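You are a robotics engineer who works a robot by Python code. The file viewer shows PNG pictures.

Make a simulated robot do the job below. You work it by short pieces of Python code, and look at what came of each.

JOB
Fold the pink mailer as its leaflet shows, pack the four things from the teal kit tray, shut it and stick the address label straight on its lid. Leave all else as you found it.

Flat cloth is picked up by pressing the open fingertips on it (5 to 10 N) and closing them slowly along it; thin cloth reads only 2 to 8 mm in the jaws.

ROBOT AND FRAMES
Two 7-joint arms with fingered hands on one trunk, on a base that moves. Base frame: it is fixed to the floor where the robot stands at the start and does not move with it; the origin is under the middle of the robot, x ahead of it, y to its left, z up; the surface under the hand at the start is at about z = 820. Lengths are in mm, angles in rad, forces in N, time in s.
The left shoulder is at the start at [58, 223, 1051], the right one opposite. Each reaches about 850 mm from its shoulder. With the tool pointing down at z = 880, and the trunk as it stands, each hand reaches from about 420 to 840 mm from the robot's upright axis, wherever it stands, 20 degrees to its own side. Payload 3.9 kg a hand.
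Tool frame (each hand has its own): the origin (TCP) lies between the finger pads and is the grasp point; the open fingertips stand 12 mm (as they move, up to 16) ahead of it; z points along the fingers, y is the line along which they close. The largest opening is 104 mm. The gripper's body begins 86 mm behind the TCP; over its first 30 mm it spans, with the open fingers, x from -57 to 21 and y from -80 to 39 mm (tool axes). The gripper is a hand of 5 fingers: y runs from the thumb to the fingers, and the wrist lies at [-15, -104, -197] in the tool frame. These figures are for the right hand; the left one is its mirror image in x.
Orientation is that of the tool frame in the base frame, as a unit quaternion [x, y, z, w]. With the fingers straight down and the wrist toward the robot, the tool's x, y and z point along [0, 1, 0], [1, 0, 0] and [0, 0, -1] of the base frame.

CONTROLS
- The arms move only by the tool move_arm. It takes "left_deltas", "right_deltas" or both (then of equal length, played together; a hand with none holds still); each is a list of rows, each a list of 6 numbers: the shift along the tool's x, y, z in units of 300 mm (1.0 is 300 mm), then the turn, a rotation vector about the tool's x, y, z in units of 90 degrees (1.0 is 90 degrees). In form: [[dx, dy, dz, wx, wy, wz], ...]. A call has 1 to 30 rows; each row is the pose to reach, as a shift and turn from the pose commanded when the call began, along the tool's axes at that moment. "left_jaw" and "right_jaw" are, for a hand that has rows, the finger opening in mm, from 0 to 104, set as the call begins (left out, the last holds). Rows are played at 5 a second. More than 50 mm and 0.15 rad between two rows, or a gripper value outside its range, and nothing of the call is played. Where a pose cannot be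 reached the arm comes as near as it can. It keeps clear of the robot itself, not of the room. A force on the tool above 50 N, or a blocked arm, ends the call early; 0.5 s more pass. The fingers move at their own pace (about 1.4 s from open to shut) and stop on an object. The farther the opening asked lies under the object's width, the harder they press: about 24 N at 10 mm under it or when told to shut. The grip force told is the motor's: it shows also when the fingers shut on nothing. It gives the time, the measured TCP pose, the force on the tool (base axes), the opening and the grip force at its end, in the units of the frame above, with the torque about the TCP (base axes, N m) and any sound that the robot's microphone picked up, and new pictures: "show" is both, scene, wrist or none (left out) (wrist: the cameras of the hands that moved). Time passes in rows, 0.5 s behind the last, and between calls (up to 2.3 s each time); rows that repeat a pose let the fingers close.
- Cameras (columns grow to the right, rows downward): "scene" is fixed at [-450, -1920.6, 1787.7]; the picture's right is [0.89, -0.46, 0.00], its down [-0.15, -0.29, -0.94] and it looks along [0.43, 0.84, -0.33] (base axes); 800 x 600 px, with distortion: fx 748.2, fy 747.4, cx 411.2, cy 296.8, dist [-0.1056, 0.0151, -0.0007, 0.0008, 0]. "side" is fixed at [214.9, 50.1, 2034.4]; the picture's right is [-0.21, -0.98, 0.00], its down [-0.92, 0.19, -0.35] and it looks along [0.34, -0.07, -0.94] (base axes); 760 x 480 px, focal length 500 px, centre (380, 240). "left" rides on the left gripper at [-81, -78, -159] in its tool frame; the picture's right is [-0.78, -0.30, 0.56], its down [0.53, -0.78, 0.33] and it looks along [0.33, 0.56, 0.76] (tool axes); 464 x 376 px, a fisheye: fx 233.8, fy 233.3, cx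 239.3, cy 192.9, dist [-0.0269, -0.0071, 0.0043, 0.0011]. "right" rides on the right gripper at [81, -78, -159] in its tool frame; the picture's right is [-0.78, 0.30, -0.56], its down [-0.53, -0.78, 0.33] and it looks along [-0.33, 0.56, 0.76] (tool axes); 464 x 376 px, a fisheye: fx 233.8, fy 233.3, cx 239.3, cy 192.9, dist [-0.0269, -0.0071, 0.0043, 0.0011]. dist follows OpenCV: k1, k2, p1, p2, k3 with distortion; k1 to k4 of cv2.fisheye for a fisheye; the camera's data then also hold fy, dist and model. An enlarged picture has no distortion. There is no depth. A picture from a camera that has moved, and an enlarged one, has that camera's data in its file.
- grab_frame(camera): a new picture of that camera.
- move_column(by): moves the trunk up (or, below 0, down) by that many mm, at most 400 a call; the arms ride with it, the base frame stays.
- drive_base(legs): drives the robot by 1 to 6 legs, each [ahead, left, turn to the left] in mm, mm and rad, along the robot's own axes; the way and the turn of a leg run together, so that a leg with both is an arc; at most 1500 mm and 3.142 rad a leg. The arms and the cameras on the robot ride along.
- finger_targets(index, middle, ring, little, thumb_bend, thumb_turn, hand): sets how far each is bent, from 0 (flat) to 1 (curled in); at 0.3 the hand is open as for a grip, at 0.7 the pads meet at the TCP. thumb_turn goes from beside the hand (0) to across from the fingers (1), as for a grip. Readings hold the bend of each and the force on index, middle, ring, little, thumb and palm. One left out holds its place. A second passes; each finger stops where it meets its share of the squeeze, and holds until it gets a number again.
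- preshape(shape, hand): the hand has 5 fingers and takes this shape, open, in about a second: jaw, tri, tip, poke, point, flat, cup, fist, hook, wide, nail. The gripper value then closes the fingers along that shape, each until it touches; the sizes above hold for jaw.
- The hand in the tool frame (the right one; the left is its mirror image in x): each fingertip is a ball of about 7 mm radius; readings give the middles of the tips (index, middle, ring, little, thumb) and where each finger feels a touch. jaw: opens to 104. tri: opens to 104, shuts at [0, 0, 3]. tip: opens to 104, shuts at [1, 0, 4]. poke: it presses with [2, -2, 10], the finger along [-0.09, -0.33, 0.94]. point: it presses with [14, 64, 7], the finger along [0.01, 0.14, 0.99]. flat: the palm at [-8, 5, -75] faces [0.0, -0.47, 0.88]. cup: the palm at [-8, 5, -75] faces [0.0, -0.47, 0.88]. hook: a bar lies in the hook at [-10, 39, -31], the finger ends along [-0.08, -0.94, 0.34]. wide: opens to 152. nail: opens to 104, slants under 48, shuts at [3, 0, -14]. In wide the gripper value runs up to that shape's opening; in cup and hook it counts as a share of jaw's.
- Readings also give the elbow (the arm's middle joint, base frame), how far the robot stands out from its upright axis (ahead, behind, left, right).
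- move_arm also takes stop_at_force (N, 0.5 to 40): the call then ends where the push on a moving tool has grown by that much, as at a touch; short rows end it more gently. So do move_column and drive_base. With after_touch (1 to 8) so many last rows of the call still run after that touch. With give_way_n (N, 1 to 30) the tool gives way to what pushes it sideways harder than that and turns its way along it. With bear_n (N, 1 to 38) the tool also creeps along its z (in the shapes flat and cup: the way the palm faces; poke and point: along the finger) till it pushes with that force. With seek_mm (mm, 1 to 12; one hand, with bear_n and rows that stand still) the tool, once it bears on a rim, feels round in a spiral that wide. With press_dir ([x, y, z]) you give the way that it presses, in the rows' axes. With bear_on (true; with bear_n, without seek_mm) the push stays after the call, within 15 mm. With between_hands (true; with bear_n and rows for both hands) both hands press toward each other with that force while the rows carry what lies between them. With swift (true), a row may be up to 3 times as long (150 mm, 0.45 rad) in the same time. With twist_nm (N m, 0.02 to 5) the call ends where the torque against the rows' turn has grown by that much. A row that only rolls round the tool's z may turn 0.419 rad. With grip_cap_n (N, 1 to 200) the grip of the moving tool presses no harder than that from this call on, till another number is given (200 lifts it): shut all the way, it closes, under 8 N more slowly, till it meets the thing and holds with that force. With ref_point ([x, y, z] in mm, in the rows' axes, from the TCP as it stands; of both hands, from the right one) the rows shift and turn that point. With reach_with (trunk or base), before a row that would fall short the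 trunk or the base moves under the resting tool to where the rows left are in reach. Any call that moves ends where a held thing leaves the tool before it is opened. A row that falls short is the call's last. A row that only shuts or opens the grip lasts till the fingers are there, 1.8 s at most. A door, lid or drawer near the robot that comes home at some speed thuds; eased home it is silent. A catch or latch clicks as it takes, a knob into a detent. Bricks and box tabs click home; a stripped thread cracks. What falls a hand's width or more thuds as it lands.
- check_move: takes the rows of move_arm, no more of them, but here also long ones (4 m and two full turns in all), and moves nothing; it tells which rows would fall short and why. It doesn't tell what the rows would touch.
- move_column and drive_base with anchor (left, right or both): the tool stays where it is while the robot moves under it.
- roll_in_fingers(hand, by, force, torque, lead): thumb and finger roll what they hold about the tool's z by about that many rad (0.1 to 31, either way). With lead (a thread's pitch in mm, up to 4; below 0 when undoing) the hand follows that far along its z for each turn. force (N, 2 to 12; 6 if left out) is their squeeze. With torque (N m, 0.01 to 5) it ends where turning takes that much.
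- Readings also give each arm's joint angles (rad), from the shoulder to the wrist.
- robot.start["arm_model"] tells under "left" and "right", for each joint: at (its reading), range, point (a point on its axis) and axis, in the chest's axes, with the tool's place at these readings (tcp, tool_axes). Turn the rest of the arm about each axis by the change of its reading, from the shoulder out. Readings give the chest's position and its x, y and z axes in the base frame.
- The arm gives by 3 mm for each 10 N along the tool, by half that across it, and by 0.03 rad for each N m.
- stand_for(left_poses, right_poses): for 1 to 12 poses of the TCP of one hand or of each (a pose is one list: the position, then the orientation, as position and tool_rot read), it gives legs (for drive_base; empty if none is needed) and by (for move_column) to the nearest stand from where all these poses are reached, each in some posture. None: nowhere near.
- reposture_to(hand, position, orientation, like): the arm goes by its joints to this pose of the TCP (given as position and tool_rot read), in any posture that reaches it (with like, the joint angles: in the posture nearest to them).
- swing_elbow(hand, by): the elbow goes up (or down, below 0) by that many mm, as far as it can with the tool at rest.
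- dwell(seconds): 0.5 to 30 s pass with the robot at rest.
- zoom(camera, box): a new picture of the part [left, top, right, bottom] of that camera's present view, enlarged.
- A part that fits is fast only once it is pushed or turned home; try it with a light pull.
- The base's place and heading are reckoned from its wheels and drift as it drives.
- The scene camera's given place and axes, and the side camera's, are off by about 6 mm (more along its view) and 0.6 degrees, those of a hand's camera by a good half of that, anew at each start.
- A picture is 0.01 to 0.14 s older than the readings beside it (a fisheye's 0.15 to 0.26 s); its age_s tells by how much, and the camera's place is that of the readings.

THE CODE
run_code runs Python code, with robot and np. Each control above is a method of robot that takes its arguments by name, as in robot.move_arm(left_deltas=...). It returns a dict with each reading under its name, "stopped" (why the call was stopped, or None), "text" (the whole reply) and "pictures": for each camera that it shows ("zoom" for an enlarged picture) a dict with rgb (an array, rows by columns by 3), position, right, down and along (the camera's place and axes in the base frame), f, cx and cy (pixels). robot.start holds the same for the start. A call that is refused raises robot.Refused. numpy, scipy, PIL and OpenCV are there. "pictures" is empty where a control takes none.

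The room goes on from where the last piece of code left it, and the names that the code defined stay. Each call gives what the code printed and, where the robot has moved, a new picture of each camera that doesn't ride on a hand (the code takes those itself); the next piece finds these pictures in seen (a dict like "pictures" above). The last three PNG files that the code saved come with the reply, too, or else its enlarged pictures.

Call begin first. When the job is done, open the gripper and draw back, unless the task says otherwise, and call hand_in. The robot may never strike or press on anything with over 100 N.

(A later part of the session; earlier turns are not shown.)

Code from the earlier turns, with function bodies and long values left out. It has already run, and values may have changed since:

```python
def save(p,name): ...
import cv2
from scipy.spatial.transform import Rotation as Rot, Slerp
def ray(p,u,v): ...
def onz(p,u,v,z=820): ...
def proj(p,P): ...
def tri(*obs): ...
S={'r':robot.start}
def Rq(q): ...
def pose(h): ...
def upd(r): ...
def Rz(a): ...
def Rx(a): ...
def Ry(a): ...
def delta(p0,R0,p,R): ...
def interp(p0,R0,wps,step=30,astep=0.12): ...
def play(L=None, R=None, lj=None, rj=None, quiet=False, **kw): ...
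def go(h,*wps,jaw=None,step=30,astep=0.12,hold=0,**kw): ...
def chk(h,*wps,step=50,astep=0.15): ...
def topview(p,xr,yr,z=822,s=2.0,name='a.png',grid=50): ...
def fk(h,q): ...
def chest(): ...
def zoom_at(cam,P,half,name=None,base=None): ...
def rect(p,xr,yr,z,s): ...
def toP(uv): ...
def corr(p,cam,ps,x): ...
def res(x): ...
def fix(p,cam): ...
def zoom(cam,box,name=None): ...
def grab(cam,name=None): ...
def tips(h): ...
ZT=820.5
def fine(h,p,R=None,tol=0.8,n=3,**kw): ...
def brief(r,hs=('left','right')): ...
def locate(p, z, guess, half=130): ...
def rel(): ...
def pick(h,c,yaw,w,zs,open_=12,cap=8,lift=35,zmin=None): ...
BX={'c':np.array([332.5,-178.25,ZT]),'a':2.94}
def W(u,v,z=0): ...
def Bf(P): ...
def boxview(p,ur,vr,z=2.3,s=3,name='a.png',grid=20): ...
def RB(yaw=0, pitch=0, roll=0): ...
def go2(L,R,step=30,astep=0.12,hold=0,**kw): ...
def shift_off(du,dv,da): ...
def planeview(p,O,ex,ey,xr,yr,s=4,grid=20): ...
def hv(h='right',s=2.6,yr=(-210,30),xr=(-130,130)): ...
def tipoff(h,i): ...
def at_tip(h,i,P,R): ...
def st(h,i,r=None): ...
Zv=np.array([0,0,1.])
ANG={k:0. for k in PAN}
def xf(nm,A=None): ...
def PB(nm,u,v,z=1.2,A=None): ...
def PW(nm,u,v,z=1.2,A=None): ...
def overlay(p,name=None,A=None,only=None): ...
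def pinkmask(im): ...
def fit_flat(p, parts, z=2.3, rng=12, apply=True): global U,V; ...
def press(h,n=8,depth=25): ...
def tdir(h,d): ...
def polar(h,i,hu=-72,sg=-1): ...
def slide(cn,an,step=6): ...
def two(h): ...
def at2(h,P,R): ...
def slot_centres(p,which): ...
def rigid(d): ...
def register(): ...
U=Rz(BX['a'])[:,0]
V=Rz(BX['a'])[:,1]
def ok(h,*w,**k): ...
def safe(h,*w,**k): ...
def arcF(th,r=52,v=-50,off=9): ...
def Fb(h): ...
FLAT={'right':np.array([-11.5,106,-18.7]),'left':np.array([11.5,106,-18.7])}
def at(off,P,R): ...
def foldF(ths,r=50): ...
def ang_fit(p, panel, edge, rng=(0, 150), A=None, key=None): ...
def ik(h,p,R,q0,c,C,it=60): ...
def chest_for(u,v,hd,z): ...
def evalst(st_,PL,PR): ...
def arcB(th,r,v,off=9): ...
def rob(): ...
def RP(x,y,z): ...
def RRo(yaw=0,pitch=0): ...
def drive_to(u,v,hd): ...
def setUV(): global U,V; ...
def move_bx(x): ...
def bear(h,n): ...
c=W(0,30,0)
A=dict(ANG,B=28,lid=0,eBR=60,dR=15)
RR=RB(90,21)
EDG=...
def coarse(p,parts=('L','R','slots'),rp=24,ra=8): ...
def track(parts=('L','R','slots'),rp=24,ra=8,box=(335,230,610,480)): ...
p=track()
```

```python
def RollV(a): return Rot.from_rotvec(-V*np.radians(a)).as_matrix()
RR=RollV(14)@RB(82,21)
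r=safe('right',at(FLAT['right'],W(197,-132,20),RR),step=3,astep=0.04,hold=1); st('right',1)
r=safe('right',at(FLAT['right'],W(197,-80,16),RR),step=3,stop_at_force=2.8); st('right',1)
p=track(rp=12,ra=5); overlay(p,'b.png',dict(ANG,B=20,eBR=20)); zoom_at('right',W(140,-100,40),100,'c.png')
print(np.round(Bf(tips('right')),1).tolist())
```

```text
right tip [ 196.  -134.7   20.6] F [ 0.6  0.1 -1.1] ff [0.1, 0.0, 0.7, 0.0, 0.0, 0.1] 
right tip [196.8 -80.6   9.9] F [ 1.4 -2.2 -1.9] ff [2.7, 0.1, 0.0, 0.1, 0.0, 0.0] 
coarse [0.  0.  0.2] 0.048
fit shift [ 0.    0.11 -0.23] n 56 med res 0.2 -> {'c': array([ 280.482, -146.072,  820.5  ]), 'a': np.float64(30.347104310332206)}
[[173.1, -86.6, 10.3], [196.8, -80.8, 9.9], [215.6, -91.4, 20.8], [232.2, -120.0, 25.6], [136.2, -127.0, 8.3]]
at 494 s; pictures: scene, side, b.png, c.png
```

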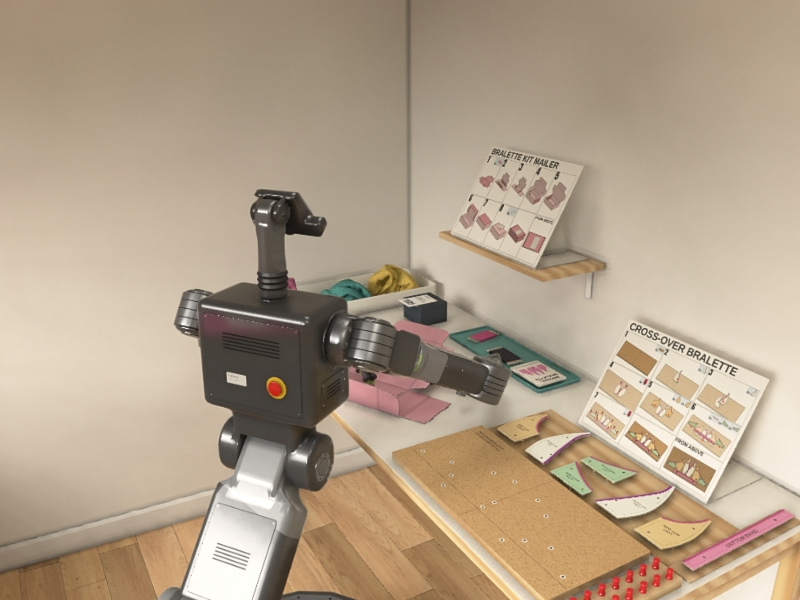

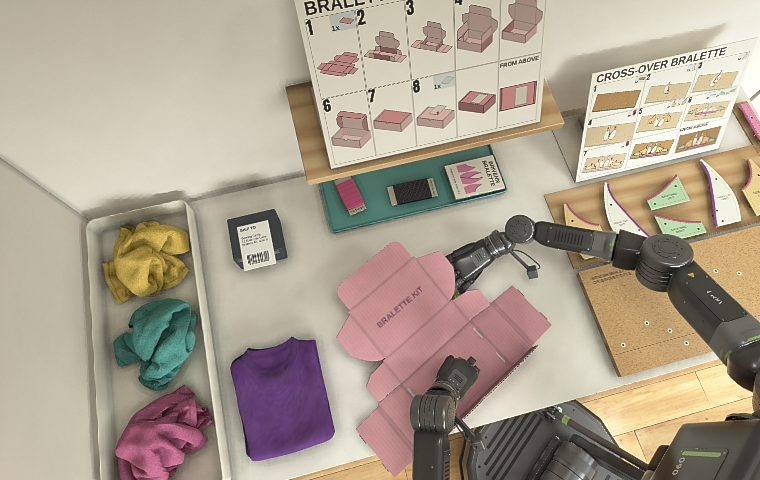

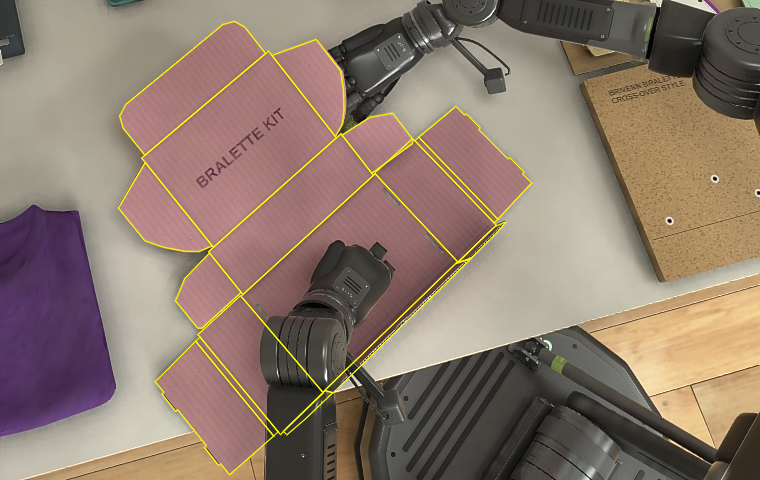

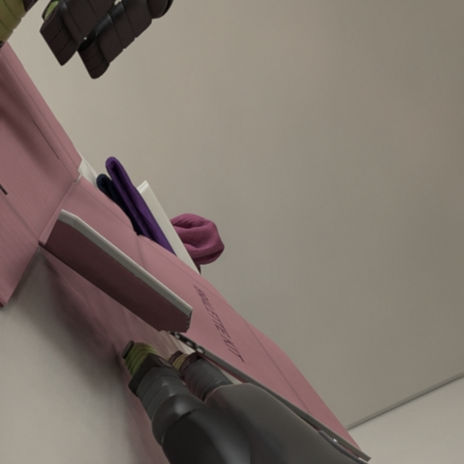

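```python
def poseB(th,r=122,v=-78):
    pit=np.interp(th,[5,35],[21,36]); roll=np.interp(th,[5,40,90],[14,38,65]); yaw=np.interp(th,[5,50],[82,92])
    t=np.radians(th); return at(FLAT['right'],W(72+r*np.cos(t),v,1.2+r*np.sin(t)),RollV(roll)@RB(yaw,pit))
c,C=chest(); q=S['r']['right_joint angles']
for th in (10,25,40,55,70,85):
    q,e,mg,pts=ik('right',*poseB(th),q,c,C); print(th,round(e,1),round(mg,2),np.round(q,2),'elbow',np.round(pts[3]),'wrist',np.round(pts[5]))
ok('right',*[poseB(t) for t in (10,25,40,55,70,85)])
for th in (12,20,28,36,44):
    r=go('right',poseB(th),step=5,astep=0.05,hold=2,quiet=True); st('right',1)
p=track(rp=10,ra=4); overlay(p,'b.png',dict(ANG,B=45,eBR=20)); zoom_at('right',W(110,-100,70),100,'c.png');
```

```text
10 0.0 0.85 [ 0.83  0.52 -0.82  0.93  2.01 -0.9  -1.78] elbow [ 381. -592.  978.] wrist [ 575. -369.  911.]
25 0.0 0.81 [ 0.8   0.44 -0.59  0.84  2.   -1.05 -2.07] elbow [ 369. -575.  965.] wrist [ 587. -372.  907.]
40 0.0 0.75 [ 0.79  0.41 -0.48  0.85  1.97 -1.15 -2.25] elbow [ 366. -569.  963.] wrist [ 592. -373.  918.]
55 0.3 0.75 [ 0.72  0.47 -0.45  1.07  1.93 -1.11 -2.25] elbow [ 361. -595.  953.] wrist [ 576. -382.  946.]
70 0.2 0.72 [ 0.61  0.51 -0.39  1.29  1.89 -1.04 -2.28] elbow [ 348. -624.  939.] wrist [ 549. -398.  959.]
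85 0.1 0.66 [ 0.49  0.53 -0.33  1.47  1.86 -0.99 -2.34] elbow [ 330. -648.  925.] wrist [ 519. -415.  965.]
right tip [195.4 -82.   16.2] F [ 1.3 -0.2 -2.4] ff [2.2, 0.0, 0.0, 0.0, 0.0, 0.0] 
right tip [186.5 -78.7  38.2] F [ 1.2 -0.5 -1.3] ff [0.0, 0.1, 2.0, 0.1, 0.0, 0.0] 
right tip [181.7 -76.   56.4] F [ 0.8 -0.4 -1.7] ff [0.1, 0.0, 1.6, 0.0, 0.0, 0.0] 
right tip [173.1 -78.4  68.9] F [ 1.6  0.3 -1.5] ff [0.0, 0.0, 1.7, 0.1, 0.0, 0.1] 
right tip [162.7 -78.1  81.2] F [ 1.8 -0.4 -1.8] ff [3.0, 0.0, 0.0, 0.1, 0.0, 0.0] 
coarse [ 0.   0.  -0.2] 0.048
fit shift [-0.17 -0.14  0.17] n 62 med res 0.23 -> {'c': array([ 280.405, -146.274,  820.5  ]), 'a': np.float64(30.264064577961893)}
at 503 s; pictures: scene, side, b.png, c.png
```

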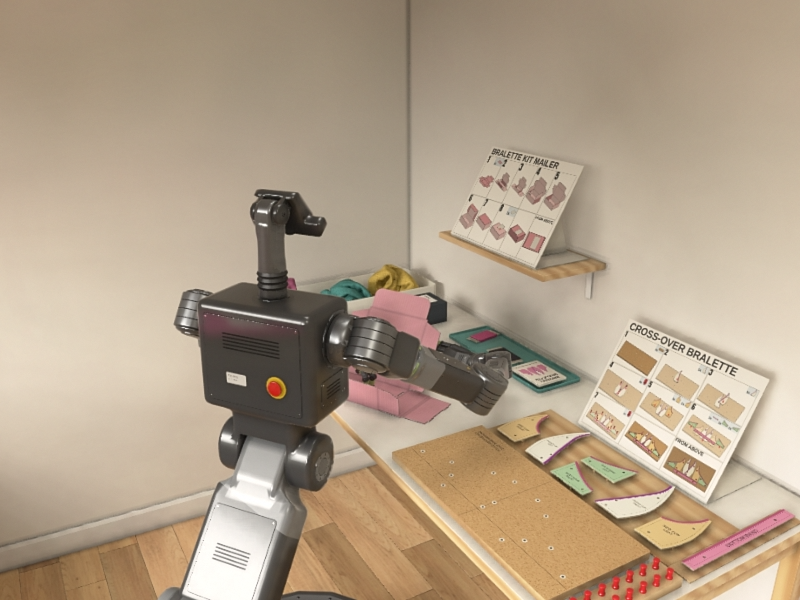

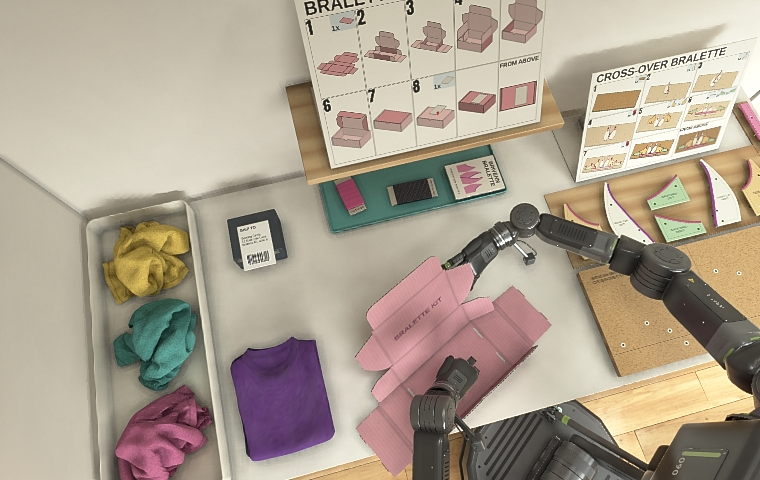

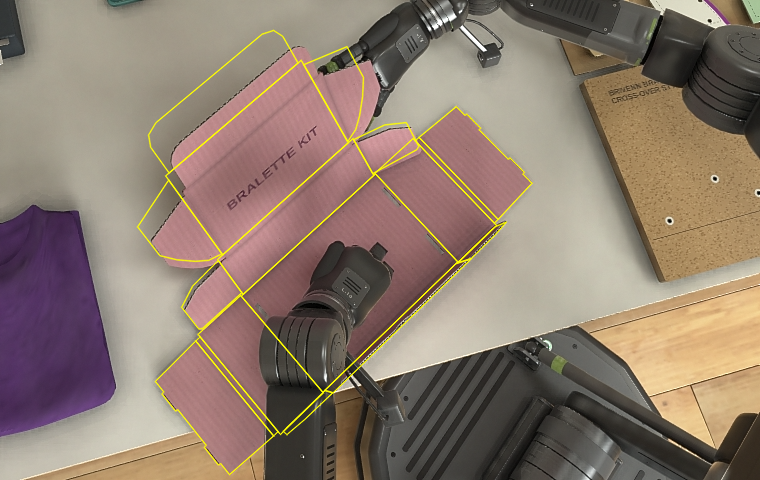

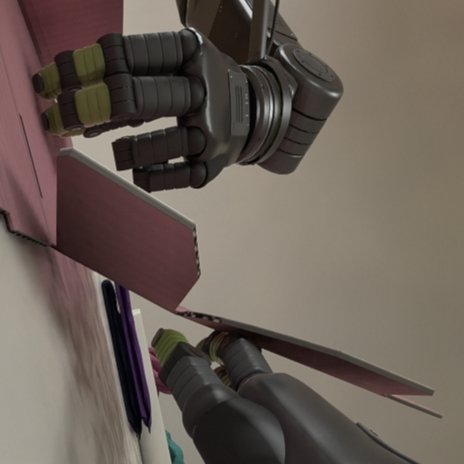

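```python
def campos(h): p,R=pose(h); return p+R@np.array([81 if h=='right' else -81,-78,-159])
for th in (53,62,71,80,86):
    r=go('right',poseB(th),step=5,astep=0.05,hold=2,quiet=True); st('right',1); print('   elbow',r['right_elbow'],'cam z',round(campos('right')[2]-ZT))
    if r['stopped'] or r['right_elbow'][2]<925: break
p=track(rp=10,ra=4); A=dict(ANG,B=80,lid=15,eBR=20); overlay(p,'b.png',A); overlay(zoom_at('right',W(70,-100,90),110),'c.png',A);
```

```text
right tip [148.3 -78.9  95.8] F [ 2.  -0.1 -1.2] ff [2.5, 0.0, 0.1, 0.1, 0.0, 0.0] 
   elbow [398.6, -615.3, 1005.8] cam z 44
right tip [132.5 -77.8 106.9] F [ 2.2 -0.4 -1.2] ff [2.4, 0.0, 0.0, 0.0, 0.0, 0.1] 
   elbow [391.6, -637.8, 998.2] cam z 48
right tip [116.5 -77.6 114.9] F [ 2.1  0.2 -0.5] ff [1.8, 0.0, 0.0, 0.0, 0.0, 0.1] 
   elbow [391.9, -660.1, 997.4] cam z 52
right tip [ 96.3 -79.5 117.7] F [ 2.2 -0.1 -0.3] ff [1.6, 0.0, 0.0, 0.0, 0.0, 0.0] 
   elbow [385.5, -676.8, 992.7] cam z 50
right tip [ 83.6 -76.4 122. ] F [ 3.2 -0.3 -0.2] ff [3.1, 0.0, 0.1, 0.0, 0.0, 0.1] 
   elbow [379.2, -684.9, 990.0] cam z 51
coarse [ 0.   0.  -0.2] 0.031
fit shift [-0.38 -0.03  0.2 ] n 42 med res 0.23 -> {'c': array([ 280.087, -146.493,  820.5  ]), 'a': np.float64(30.21656508599012)}
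at 512 s; pictures: scene, side, b.png, c.png
```

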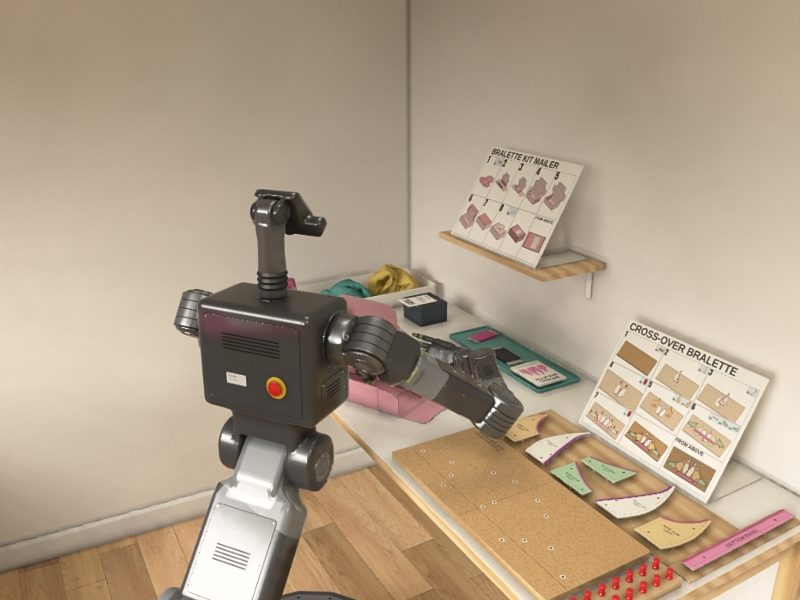

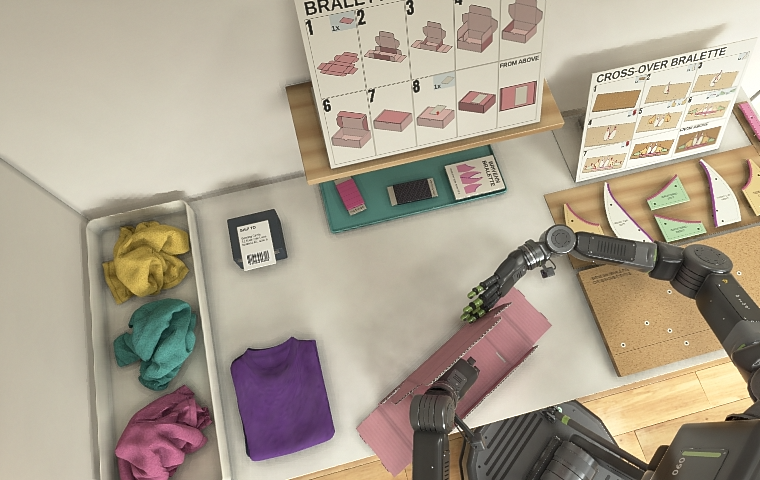

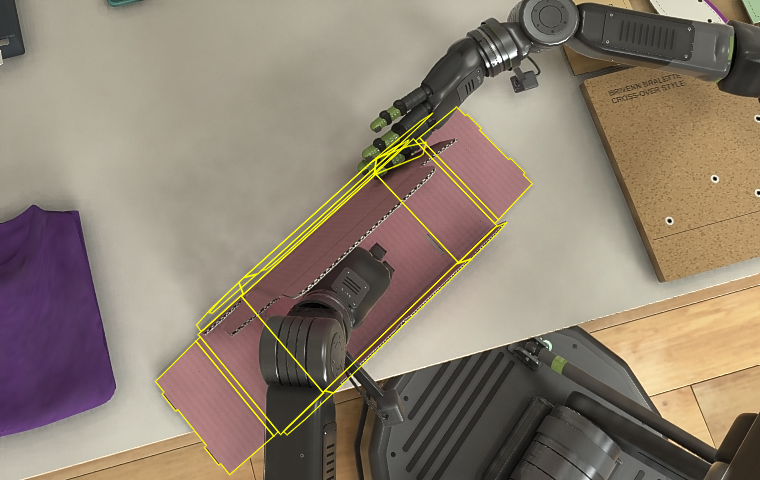

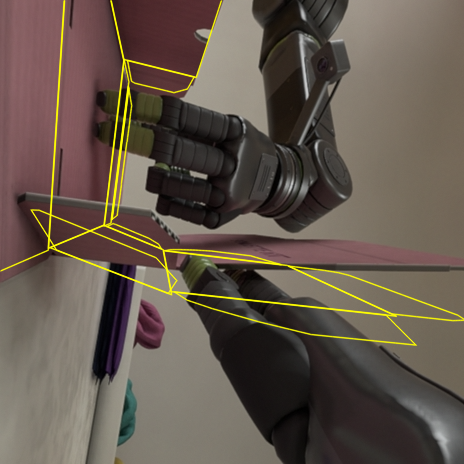

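```python
safe('right',poseB(70),poseB(55),poseB(40),step=8,astep=0.08); st('right',1)
p,R=pose('right'); safe('right',(p-V*110+Zv*15+U*10,R),step=15)
safe('right',at(FLAT['right'],W(150,-200,110),RB(95,5)),step=20,astep=0.1)
p=track(rp=10,ra=4); ps=zoom('scene',[340,280,520,450])
A=dict(ANG,B=52,lid=-2,eBR=20); overlay(p,'a.png',A); overlay(ps,'b.png',A); overlay(zoom_at('right',W(70,-100,70),120),'c.png',A);
```

```text
right tip [165.8 -76.9  73.7] F [ 0.5 -0.6 -0.4] ff [0.0, 0.0, 0.0, 0.0, 0.0, 0.1] 
coarse [ 0.   0.  -0.2] 0.048
fit shift [0.12 0.02 0.22] n 63 med res 0.24 -> {'c': array([ 280.179, -146.412,  820.5  ]), 'a': np.float64(30.19059630875562)}
at 519 s; pictures: scene, side, a.png, b.png, c.png
```

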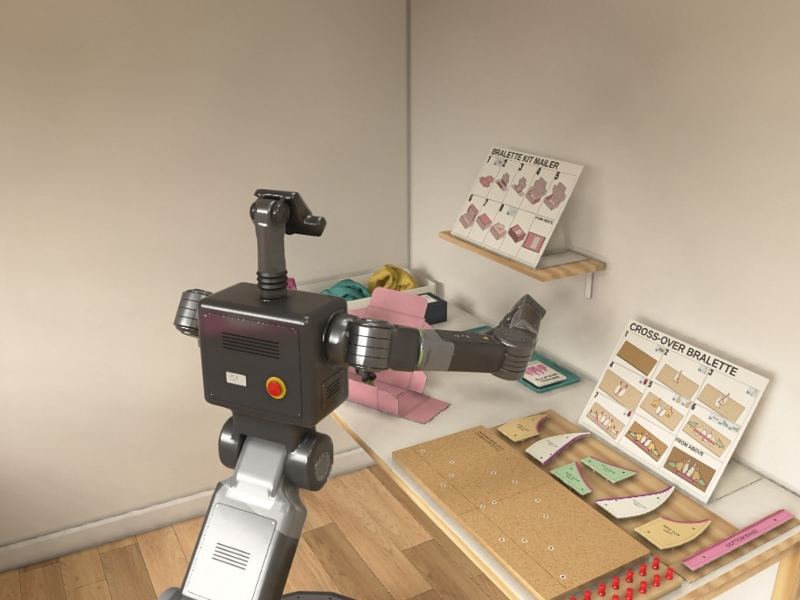

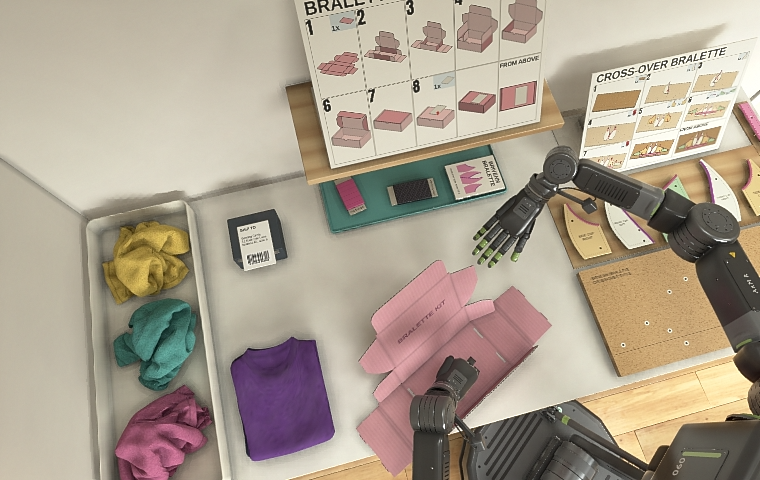

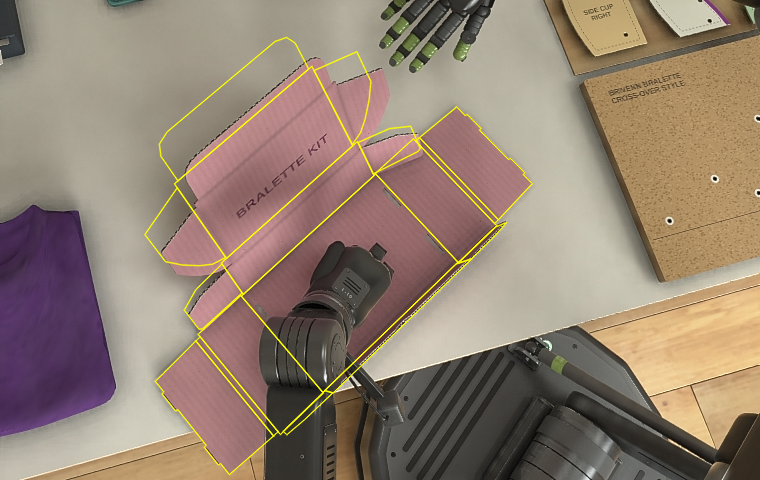

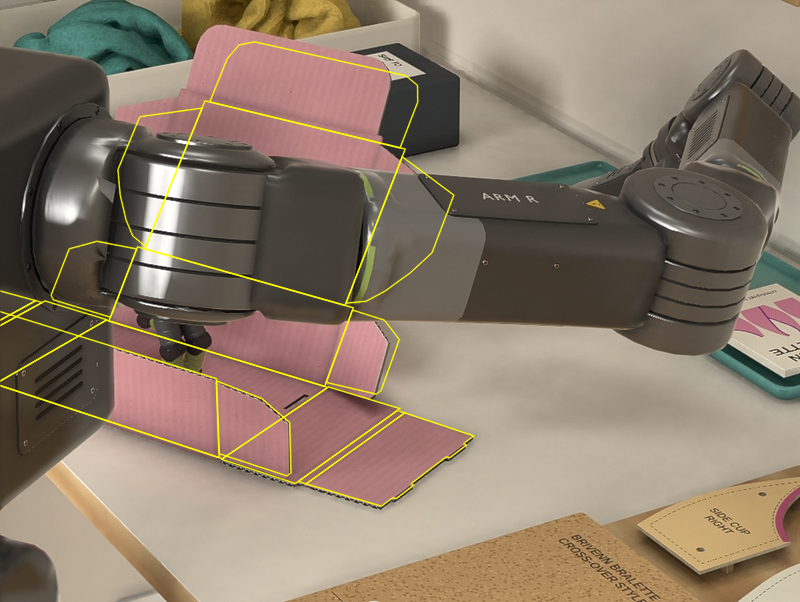

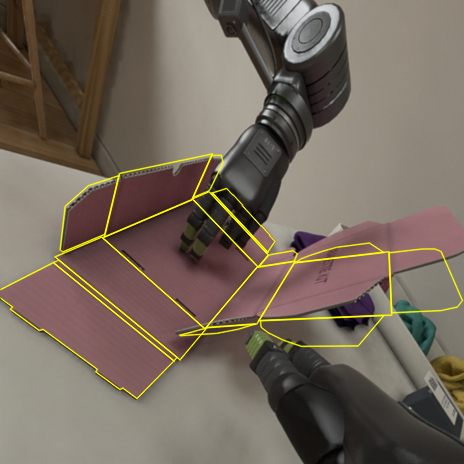

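```python
ANG.update(B=60,lid=0,eBR=22)
def stick(h):
    upd(robot.preshape(shape='flat',hand=h)); upd(robot.dwell(seconds=1))
    upd(robot.finger_targets(index=0,middle=1,ring=1,little=1,hand=h)); upd(robot.dwell(seconds=1.5))
    upd(robot.finger_targets(thumb_bend=1,thumb_turn=1,hand=h)); r=upd(robot.dwell(seconds=2)); print(r[h+'_fingertips'],r[h+'_bend'])
safe('left',pose('left')[0]+Zv*95,step=10)
RL=RB(0,-2)
safe('left',(W(-70,-15,110),RL)); upd(robot.preshape(shape='jaw',hand='left')); safe('left',(W(-70,-15,105),RL),jaw=36,hold=5)
p=track(rp=8,ra=3)
safe('left',(W(-68,-15,26),RL),step=10,hold=1); print(np.round(Bf(tips('left')),1).tolist()); press('left',16)
stick('right')
overlay(zoom_at('right',W(0,-50,70),120),'c.png');
```

```text
coarse [0. 0. 0.] 0.061
fit shift [-0.01 -0.06 -0.01] n 87 med res 0.24 -> {'c': array([ 280.201, -146.464,  820.5  ]), 'a': np.float64(30.178199937143187)}
[[-43.6, -18.6, 20.6], [-44.0, -1.4, 20.4], [-42.2, 14.7, 24.8], [-41.4, 30.0, 36.1], [-95.7, -12.7, 23.5]]
left p [ 228.5 -193.4  835.2] q [ 0.501  0.865 -0.005  0.   ] F [-1.3  0.7 14.5] w 34.1 g 0.1 ff [14.3, 2.4, 0.1, 0.1, 0.0, 0.0]
tips [[-44.2, -20.3, 10.5], [-42.4, -3.7, 10.0], [-41.7, 13.0, 14.6], [-41.1, 28.3, 25.9], [-95.2, -14.5, 12.4]]
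[[12.3, 95.6, -24.5], [-9.5, -10.0, -55.5], [-24.8, -10.1, -62.9], [-41.9, -11.0, -67.0], [11.2, 35.7, -34.0]] [0.0, 0.98, 1.0, 1.0, 1.0, 0.93]
at 542 s; pictures: scene, side, c.png
```

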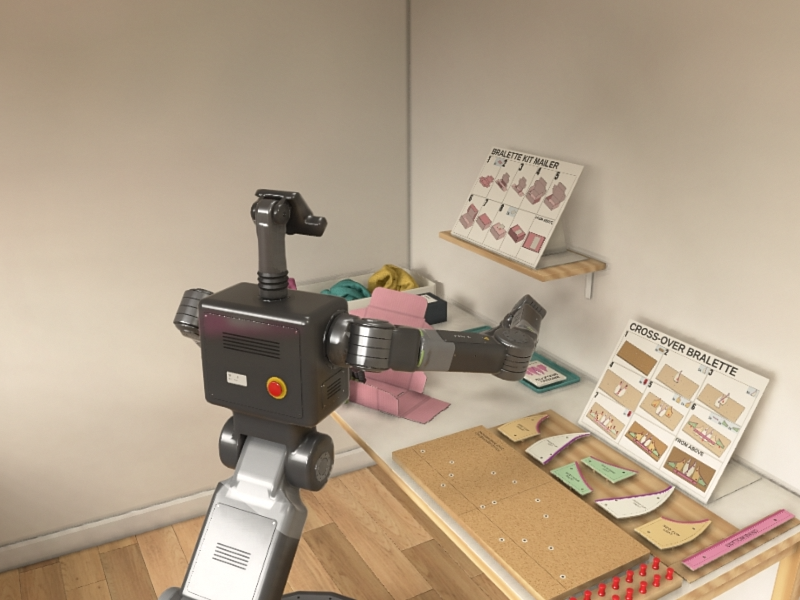

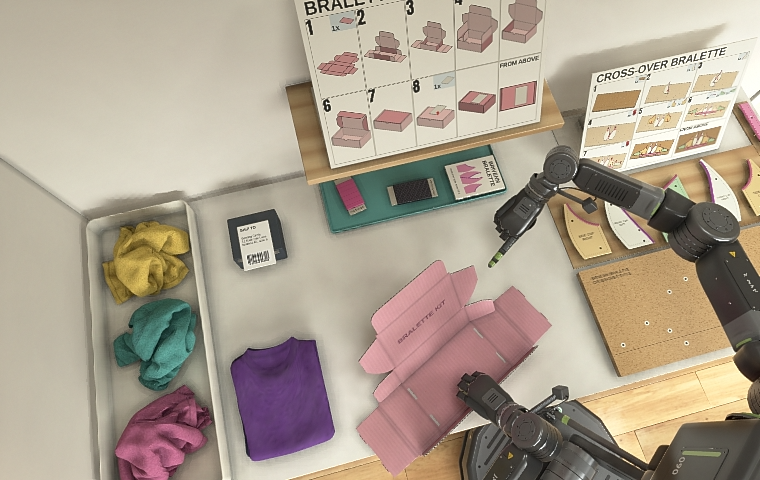

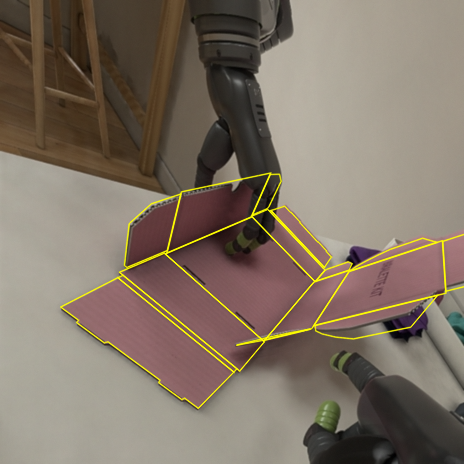

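```python
STK={'right':np.array([12,96,-24.5]),'left':np.array([-12,96,-24.5])}
RR=RB(120,12)
def pB2(th,r=54,v=-62): return at(STK['right'],arcB(th,r,v),RR)
ok('right',at(STK['right'],W(170,-150,55),RR),at(STK['right'],W(135,-70,42),RR),pB2(55),pB2(90),pB2(128))
safe('right',at(STK['right'],W(170,-150,55),RR),at(STK['right'],W(135,-70,42),RR),pB2(52),step=15,astep=0.1)
def foldB(ths):
  for th in ths:
    rr=go('right',pB2(th),step=4,hold=2,quiet=True); b=Bf(tips('right')[0]); F=Fb('right')
    a=np.degrees(np.arctan2(b[2]-1.2,(b[0]-72))+np.arcsin(9/np.hypot(b[2]-1.2,b[0]-72)))
    print(th,round(a),np.round(b,1),np.round(F,1),rr['right_finger forces'],'M',round((F[0]*(b[2]-1.2)-F[2]*(b[0]-72))/1000,3),'L',np.round(Fb('left'),1),rr['stopped'])
    if rr['stopped'] or np.linalg.norm(F)>9: break
foldB((65,80,92,104,114))
p=track(rp=8,ra=3); A=dict(ANG,B=112,lid=3); overlay(p,'a.png',A); overlay(zoom_at('right',W(30,-50,70),120),'c.png',A);overlay(zoom('scene',[320,280,500,450]),'b.png',A);
```

```text
Traceback (most recent call last):
  File "code75", line 4, in <module>
    ok('right',at(STK['right'],W(170,-150,55),RR),at(STK['right'],W(135,-70,42),RR),pB2(55),pB2(90),pB2(128))
    ~~^^^^^^^^^^^^^^^^^^^^^^^^^^^^^^^^^^^^^^^^^^^^^^^^^^^^^^^^^^^^^^^^^^^^^^^^^^^^^^^^^^^^^^^^^^^^^^^^^^^^^^^
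  File "code52", line 7, in ok
    if not t.startswith('every'): raise RuntimeError(t)
                                  ^^^^^^^^^^^^^^^^^^^^^
RuntimeError: right hand would fall short: row 3, 4, 5, 6, 7 (row 3: the arm is stretched; short by 34.0 mm and 0.122 rad; another posture of the arm reaches the last pose; with reach_with the robot looks for a place from which the rows are in reach)
at 542 s; pictures: scene, side
```

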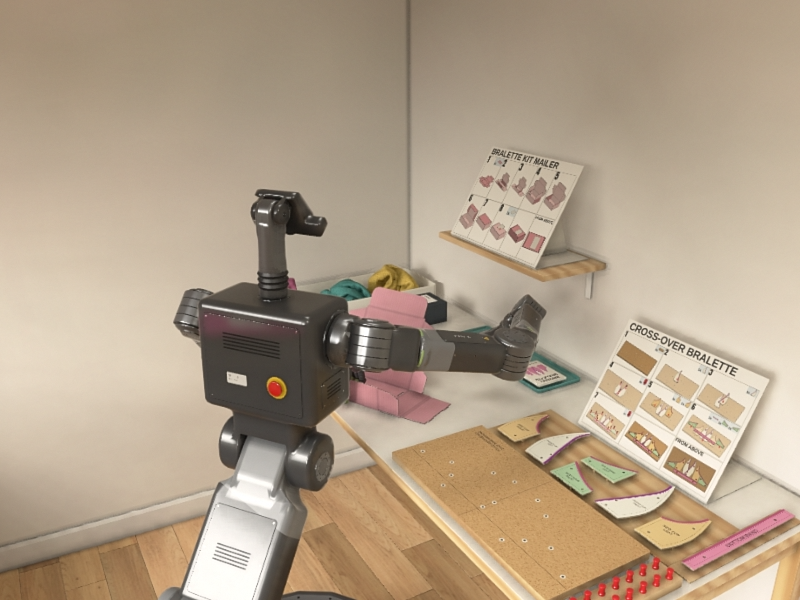

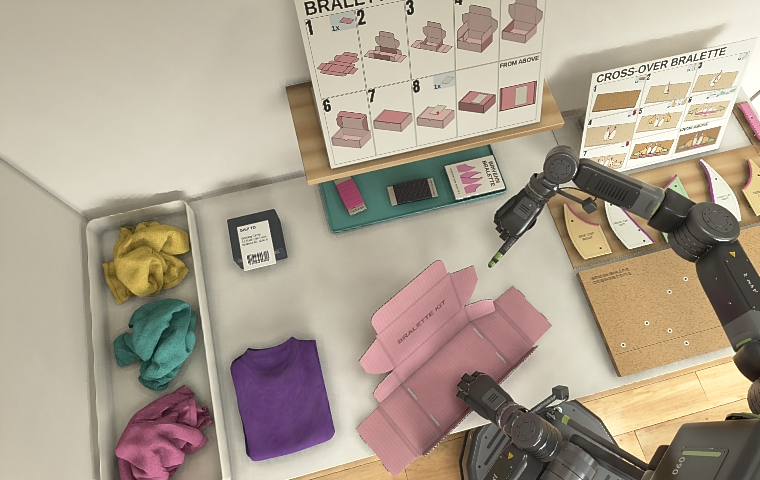

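```python
def pB2(th,r=54,v=-68): return at(STK['right'],arcB(th,r,v),RB(np.interp(th,[55,90,120],[102,112,120]),14))
way=[at(STK['right'],W(140,-140,48),RB(92,14)),at(STK['right'],W(124,-80,40),RB(98,14)),pB2(52)]
ok('right',*way,pB2(70),pB2(90),pB2(110),pB2(130))
safe('right',*way,step=12,astep=0.1); st('right',0)
def foldB(ths):
  for th in ths:
    rr=go('right',pB2(th),step=4,hold=2,quiet=True); b=Bf(tips('right')[0]); F=Fb('right')
    a=np.degrees(np.arctan2(b[2]-1.2,(b[0]-72))+np.arcsin(9/np.hypot(b[2]-1.2,b[0]-72)))
    print(th,round(a),np.round(b,1),np.round(F,1),rr['right_finger forces'],'M',round((F[0]*(b[2]-1.2)-F[2]*(b[0]-72))/1000,3),'L',np.round(Fb('left'),1),rr['stopped'])
    if rr['stopped'] or np.linalg.norm(F)>9: break
foldB((65,80,92,104,114))
p=track(rp=8,ra=3); A=dict(ANG,B=112,lid=3); overlay(p,'a.png',A); overlay(zoom_at('right',W(30,-50,70),120),'c.png',A);overlay(zoom('scene',[320,280,500,450]),'b.png',A);
```

```text
right tip [111.  -67.2  38.4] F [0.1 0.1 0.3] ff [0.0, 0.0, 0.1, 0.0, 0.0, 0.1] 
65 63 [104.9 -67.7  46. ] [ 0.5 -0.1 -0.5] [0.6, 0.1, 0.0, 0.1, 0.0, 0.0] M 0.04 L [ 1.7  0.1 15.9] None
80 79 [ 90.9 -67.5  52.2] [ 1.6 -0.2 -1.2] [1.4, 0.1, 0.1, 0.1, 0.0, 0.0] M 0.106 L [-1.4  0.7 16.4] None
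92 91 [ 79.5 -61.8  65. ] [ 2.7 -0.3 -0.8] [1.6, 0.0, 0.1, 0.0, 0.0, 0.0] M 0.178 L [-0.1  0.7 17.1] None
104 100 [ 69.7 -62.6  68.4] [6.4 2.  3.5] [13.9, 0.0, 0.0, 0.0, 0.0, 0.0] M 0.436 L [-1.1 -0.3 16.5] None
114 105 [ 63.5 -61.2  67.9] [7.1 3.6 8.9] [20.0, 0.0, 0.1, 0.1, 0.0, 0.0] M 0.551 L [-2.3 -0.3 17.3] None
coarse [-2.  -2.  -0.8] 0.042
fit shift [ 0.06  0.85 -0.03] n 53 med res 0.17 -> {'c': array([ 279.115, -148.427,  820.5  ]), 'a': np.float64(29.39960440719904)}
at 554 s; pictures: scene, side, a.png, c.png, b.png
```

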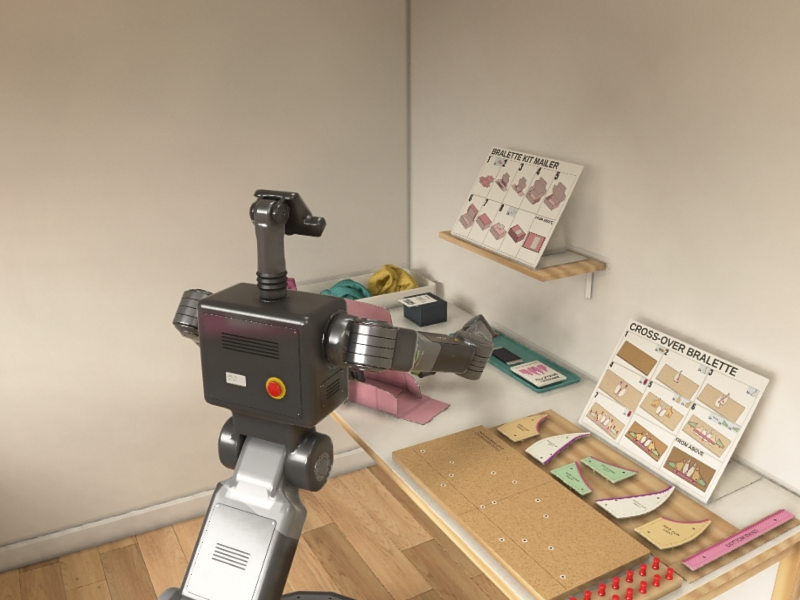

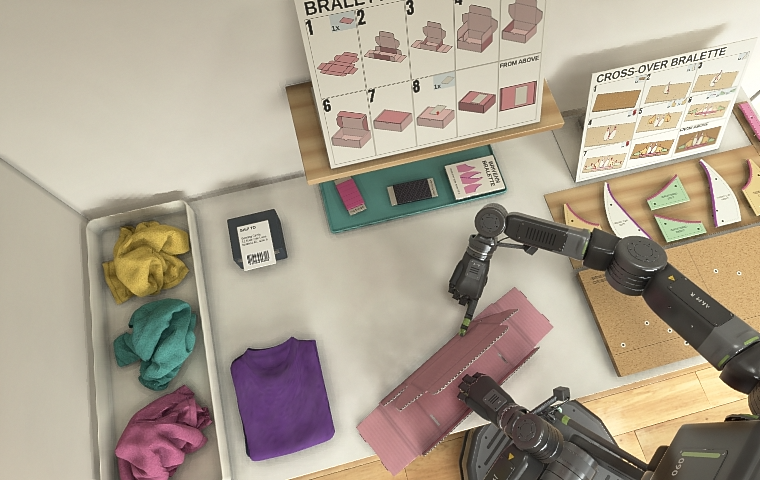

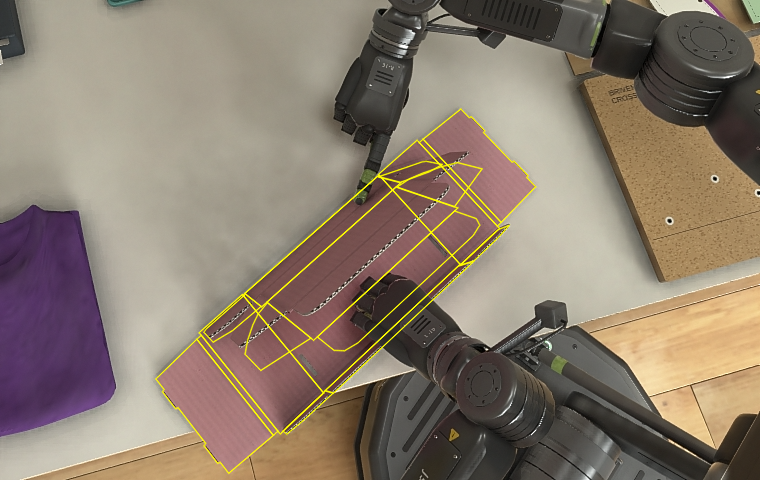

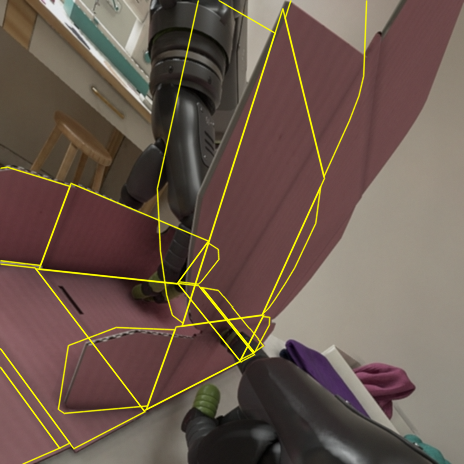

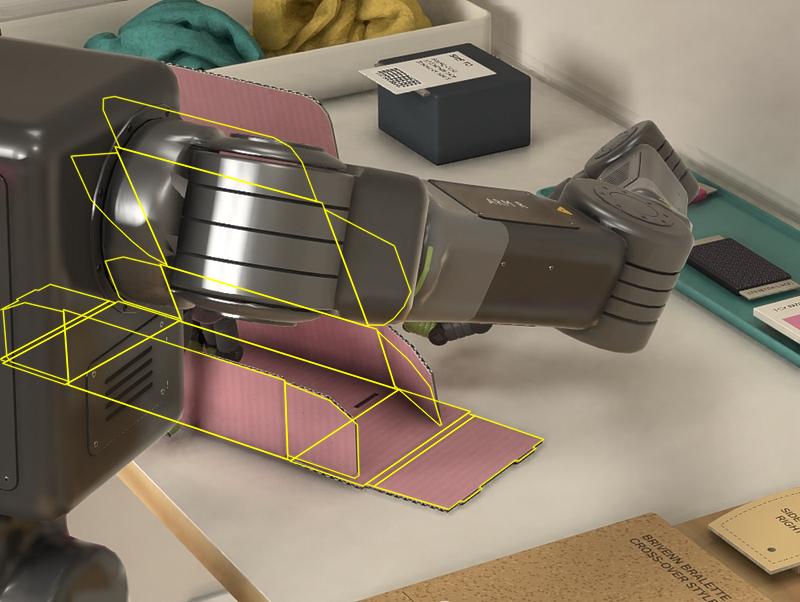

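```python
safe('right',pB2(100),pB2(85),pB2(70),pB2(52),step=6); st('right',0)
safe('right',at(STK['right'],W(124,-90,40),RB(98,14)),at(STK['right'],W(125,-215,50),RB(90,10)),at(STK['right'],W(60,-250,90),RB(65,-10)),step=15,astep=0.1)
p=track(rp=8,ra=3); A=dict(ANG,B=68,lid=-2,eBR=20); overlay(p,'a.png',A); overlay(zoom_at('right',W(50,-110,50),90),'c.png',A);overlay(zoom('scene',[320,280,500,450]),'b.png',A);
```

```text
right tip [106.9 -73.   30.2] F [0.1 0.8 0.1] ff [0.1, 0.1, 0.1, 0.1, 0.0, 0.0] 
coarse [0. 0. 0.] 0.06
fit shift [-0.11 -0.04 -0.05] n 83 med res 0.19 -> {'c': array([ 279.039, -148.513,  820.5  ]), 'a': np.float64(29.35226311021825)}
at 562 s; pictures: scene, side, a.png, c.png, b.png
```

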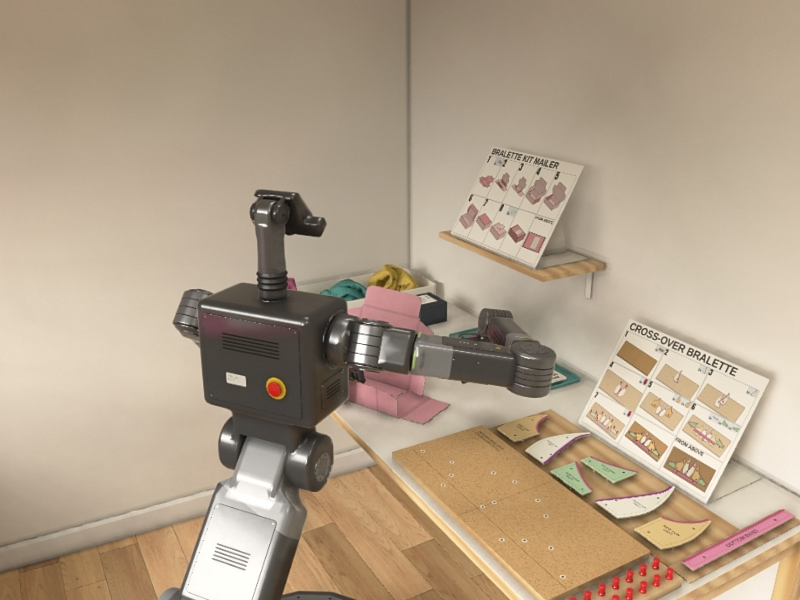

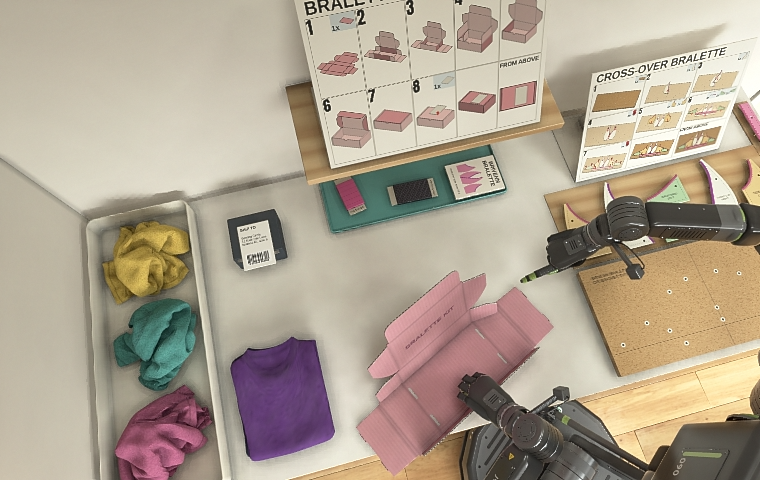

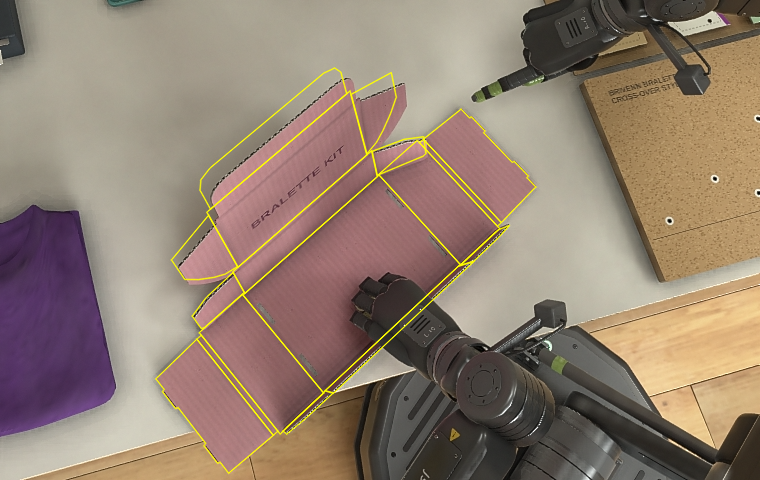

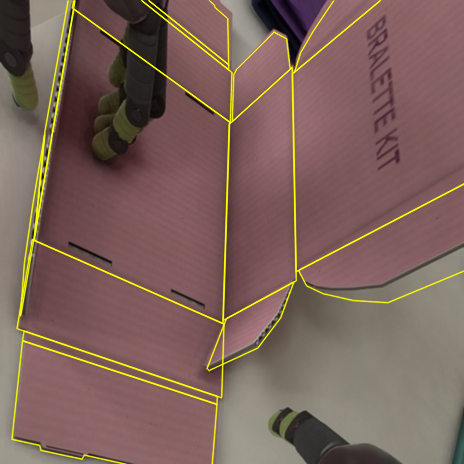

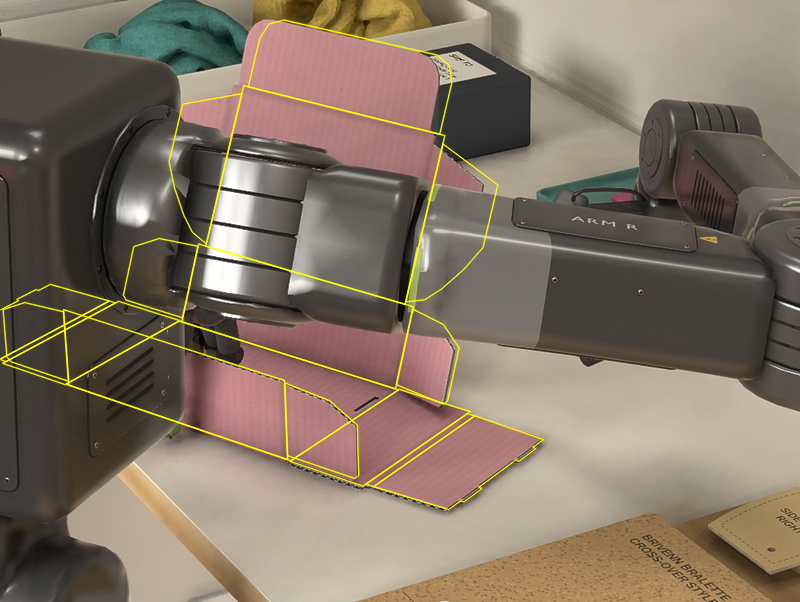

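```python
ANG.update(B=70,lid=-1,eBR=22,dR=6)
RR=RB(55,-15)
def pE(phi,l=50,h=24):
    return at(STK['right'],PW('eBR',72+h,-(111+l),1.2+9,dict(ANG,eBR=phi)),RR)
print([np.round(Bf(PW('eBR',96,-161,10.2,dict(ANG,eBR=f)))).tolist() for f in (35,22,0,-20,-35)])
p,R=pE(38)
ok('right',(p+Zv*55,R),pE(38),pE(0),pE(-35))
safe('right',(p+Zv*55-V*20,R),pE(38),step=15,astep=0.1)
for f in (20,8,-4,-14,-24,-33):
    r=go('right',pE(f),step=4,hold=2,quiet=True); print(f,end=' '); st('right',0)
    if np.linalg.norm(Fb('right'))>5.5: break
p=track(rp=8,ra=4); A=dict(ANG,eBR=f); overlay(p,'a.png',A); overlay(zoom_at('right',W(70,-130,30),70),'c.png',A);
```

```text
[[46.0, -147.0, 36.0], [55.0, -154.0, 33.0], [72.0, -161.0, 27.0], [88.0, -161.0, 21.0], [100.0, -157.0, 16.0]]
20 right tip [  55.5 -158.    30.6] F [ 0.1  0.2 -0. ] ff [0.0, 0.0, 0.0, 0.1, 0.1, 0.0] 
8 right tip [  68.8 -157.7   31.2] F [-0.6 -0.1 -0.1] ff [0.3, 0.0, 0.0, 0.0, 0.1, 0.0] 
-4 right tip [  70.1 -162.4   22.2] F [-0.1  0.1 -0.2] ff [0.5, 0.1, 0.1, 0.1, 0.1, 0.1] 
-14 right tip [  79.1 -166.1   18.7] F [-1.4  0.3  0.7] ff [3.5, 0.0, 0.0, 0.0, 0.1, 0.0] 
-24 right tip [  93.7 -161.3   20.4] F [-2.9  0.9  3.7] ff [3.5, 0.0, 0.1, 0.0, 0.0, 0.0] 
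-33 right tip [ 105.2 -163.4   14.3] F [-2.   0.8  2.9] ff [2.7, 0.1, 0.1, 0.0, 0.0, 0.1] 
coarse [2.  0.  1.2] 0.054
fit shift [ 0.06  0.72 -0.01] n 63 med res 0.23 -> {'c': array([ 280.469, -146.883,  820.5  ]), 'a': np.float64(30.593003781138883)}
at 574 s; pictures: scene, side, a.png, c.png
```

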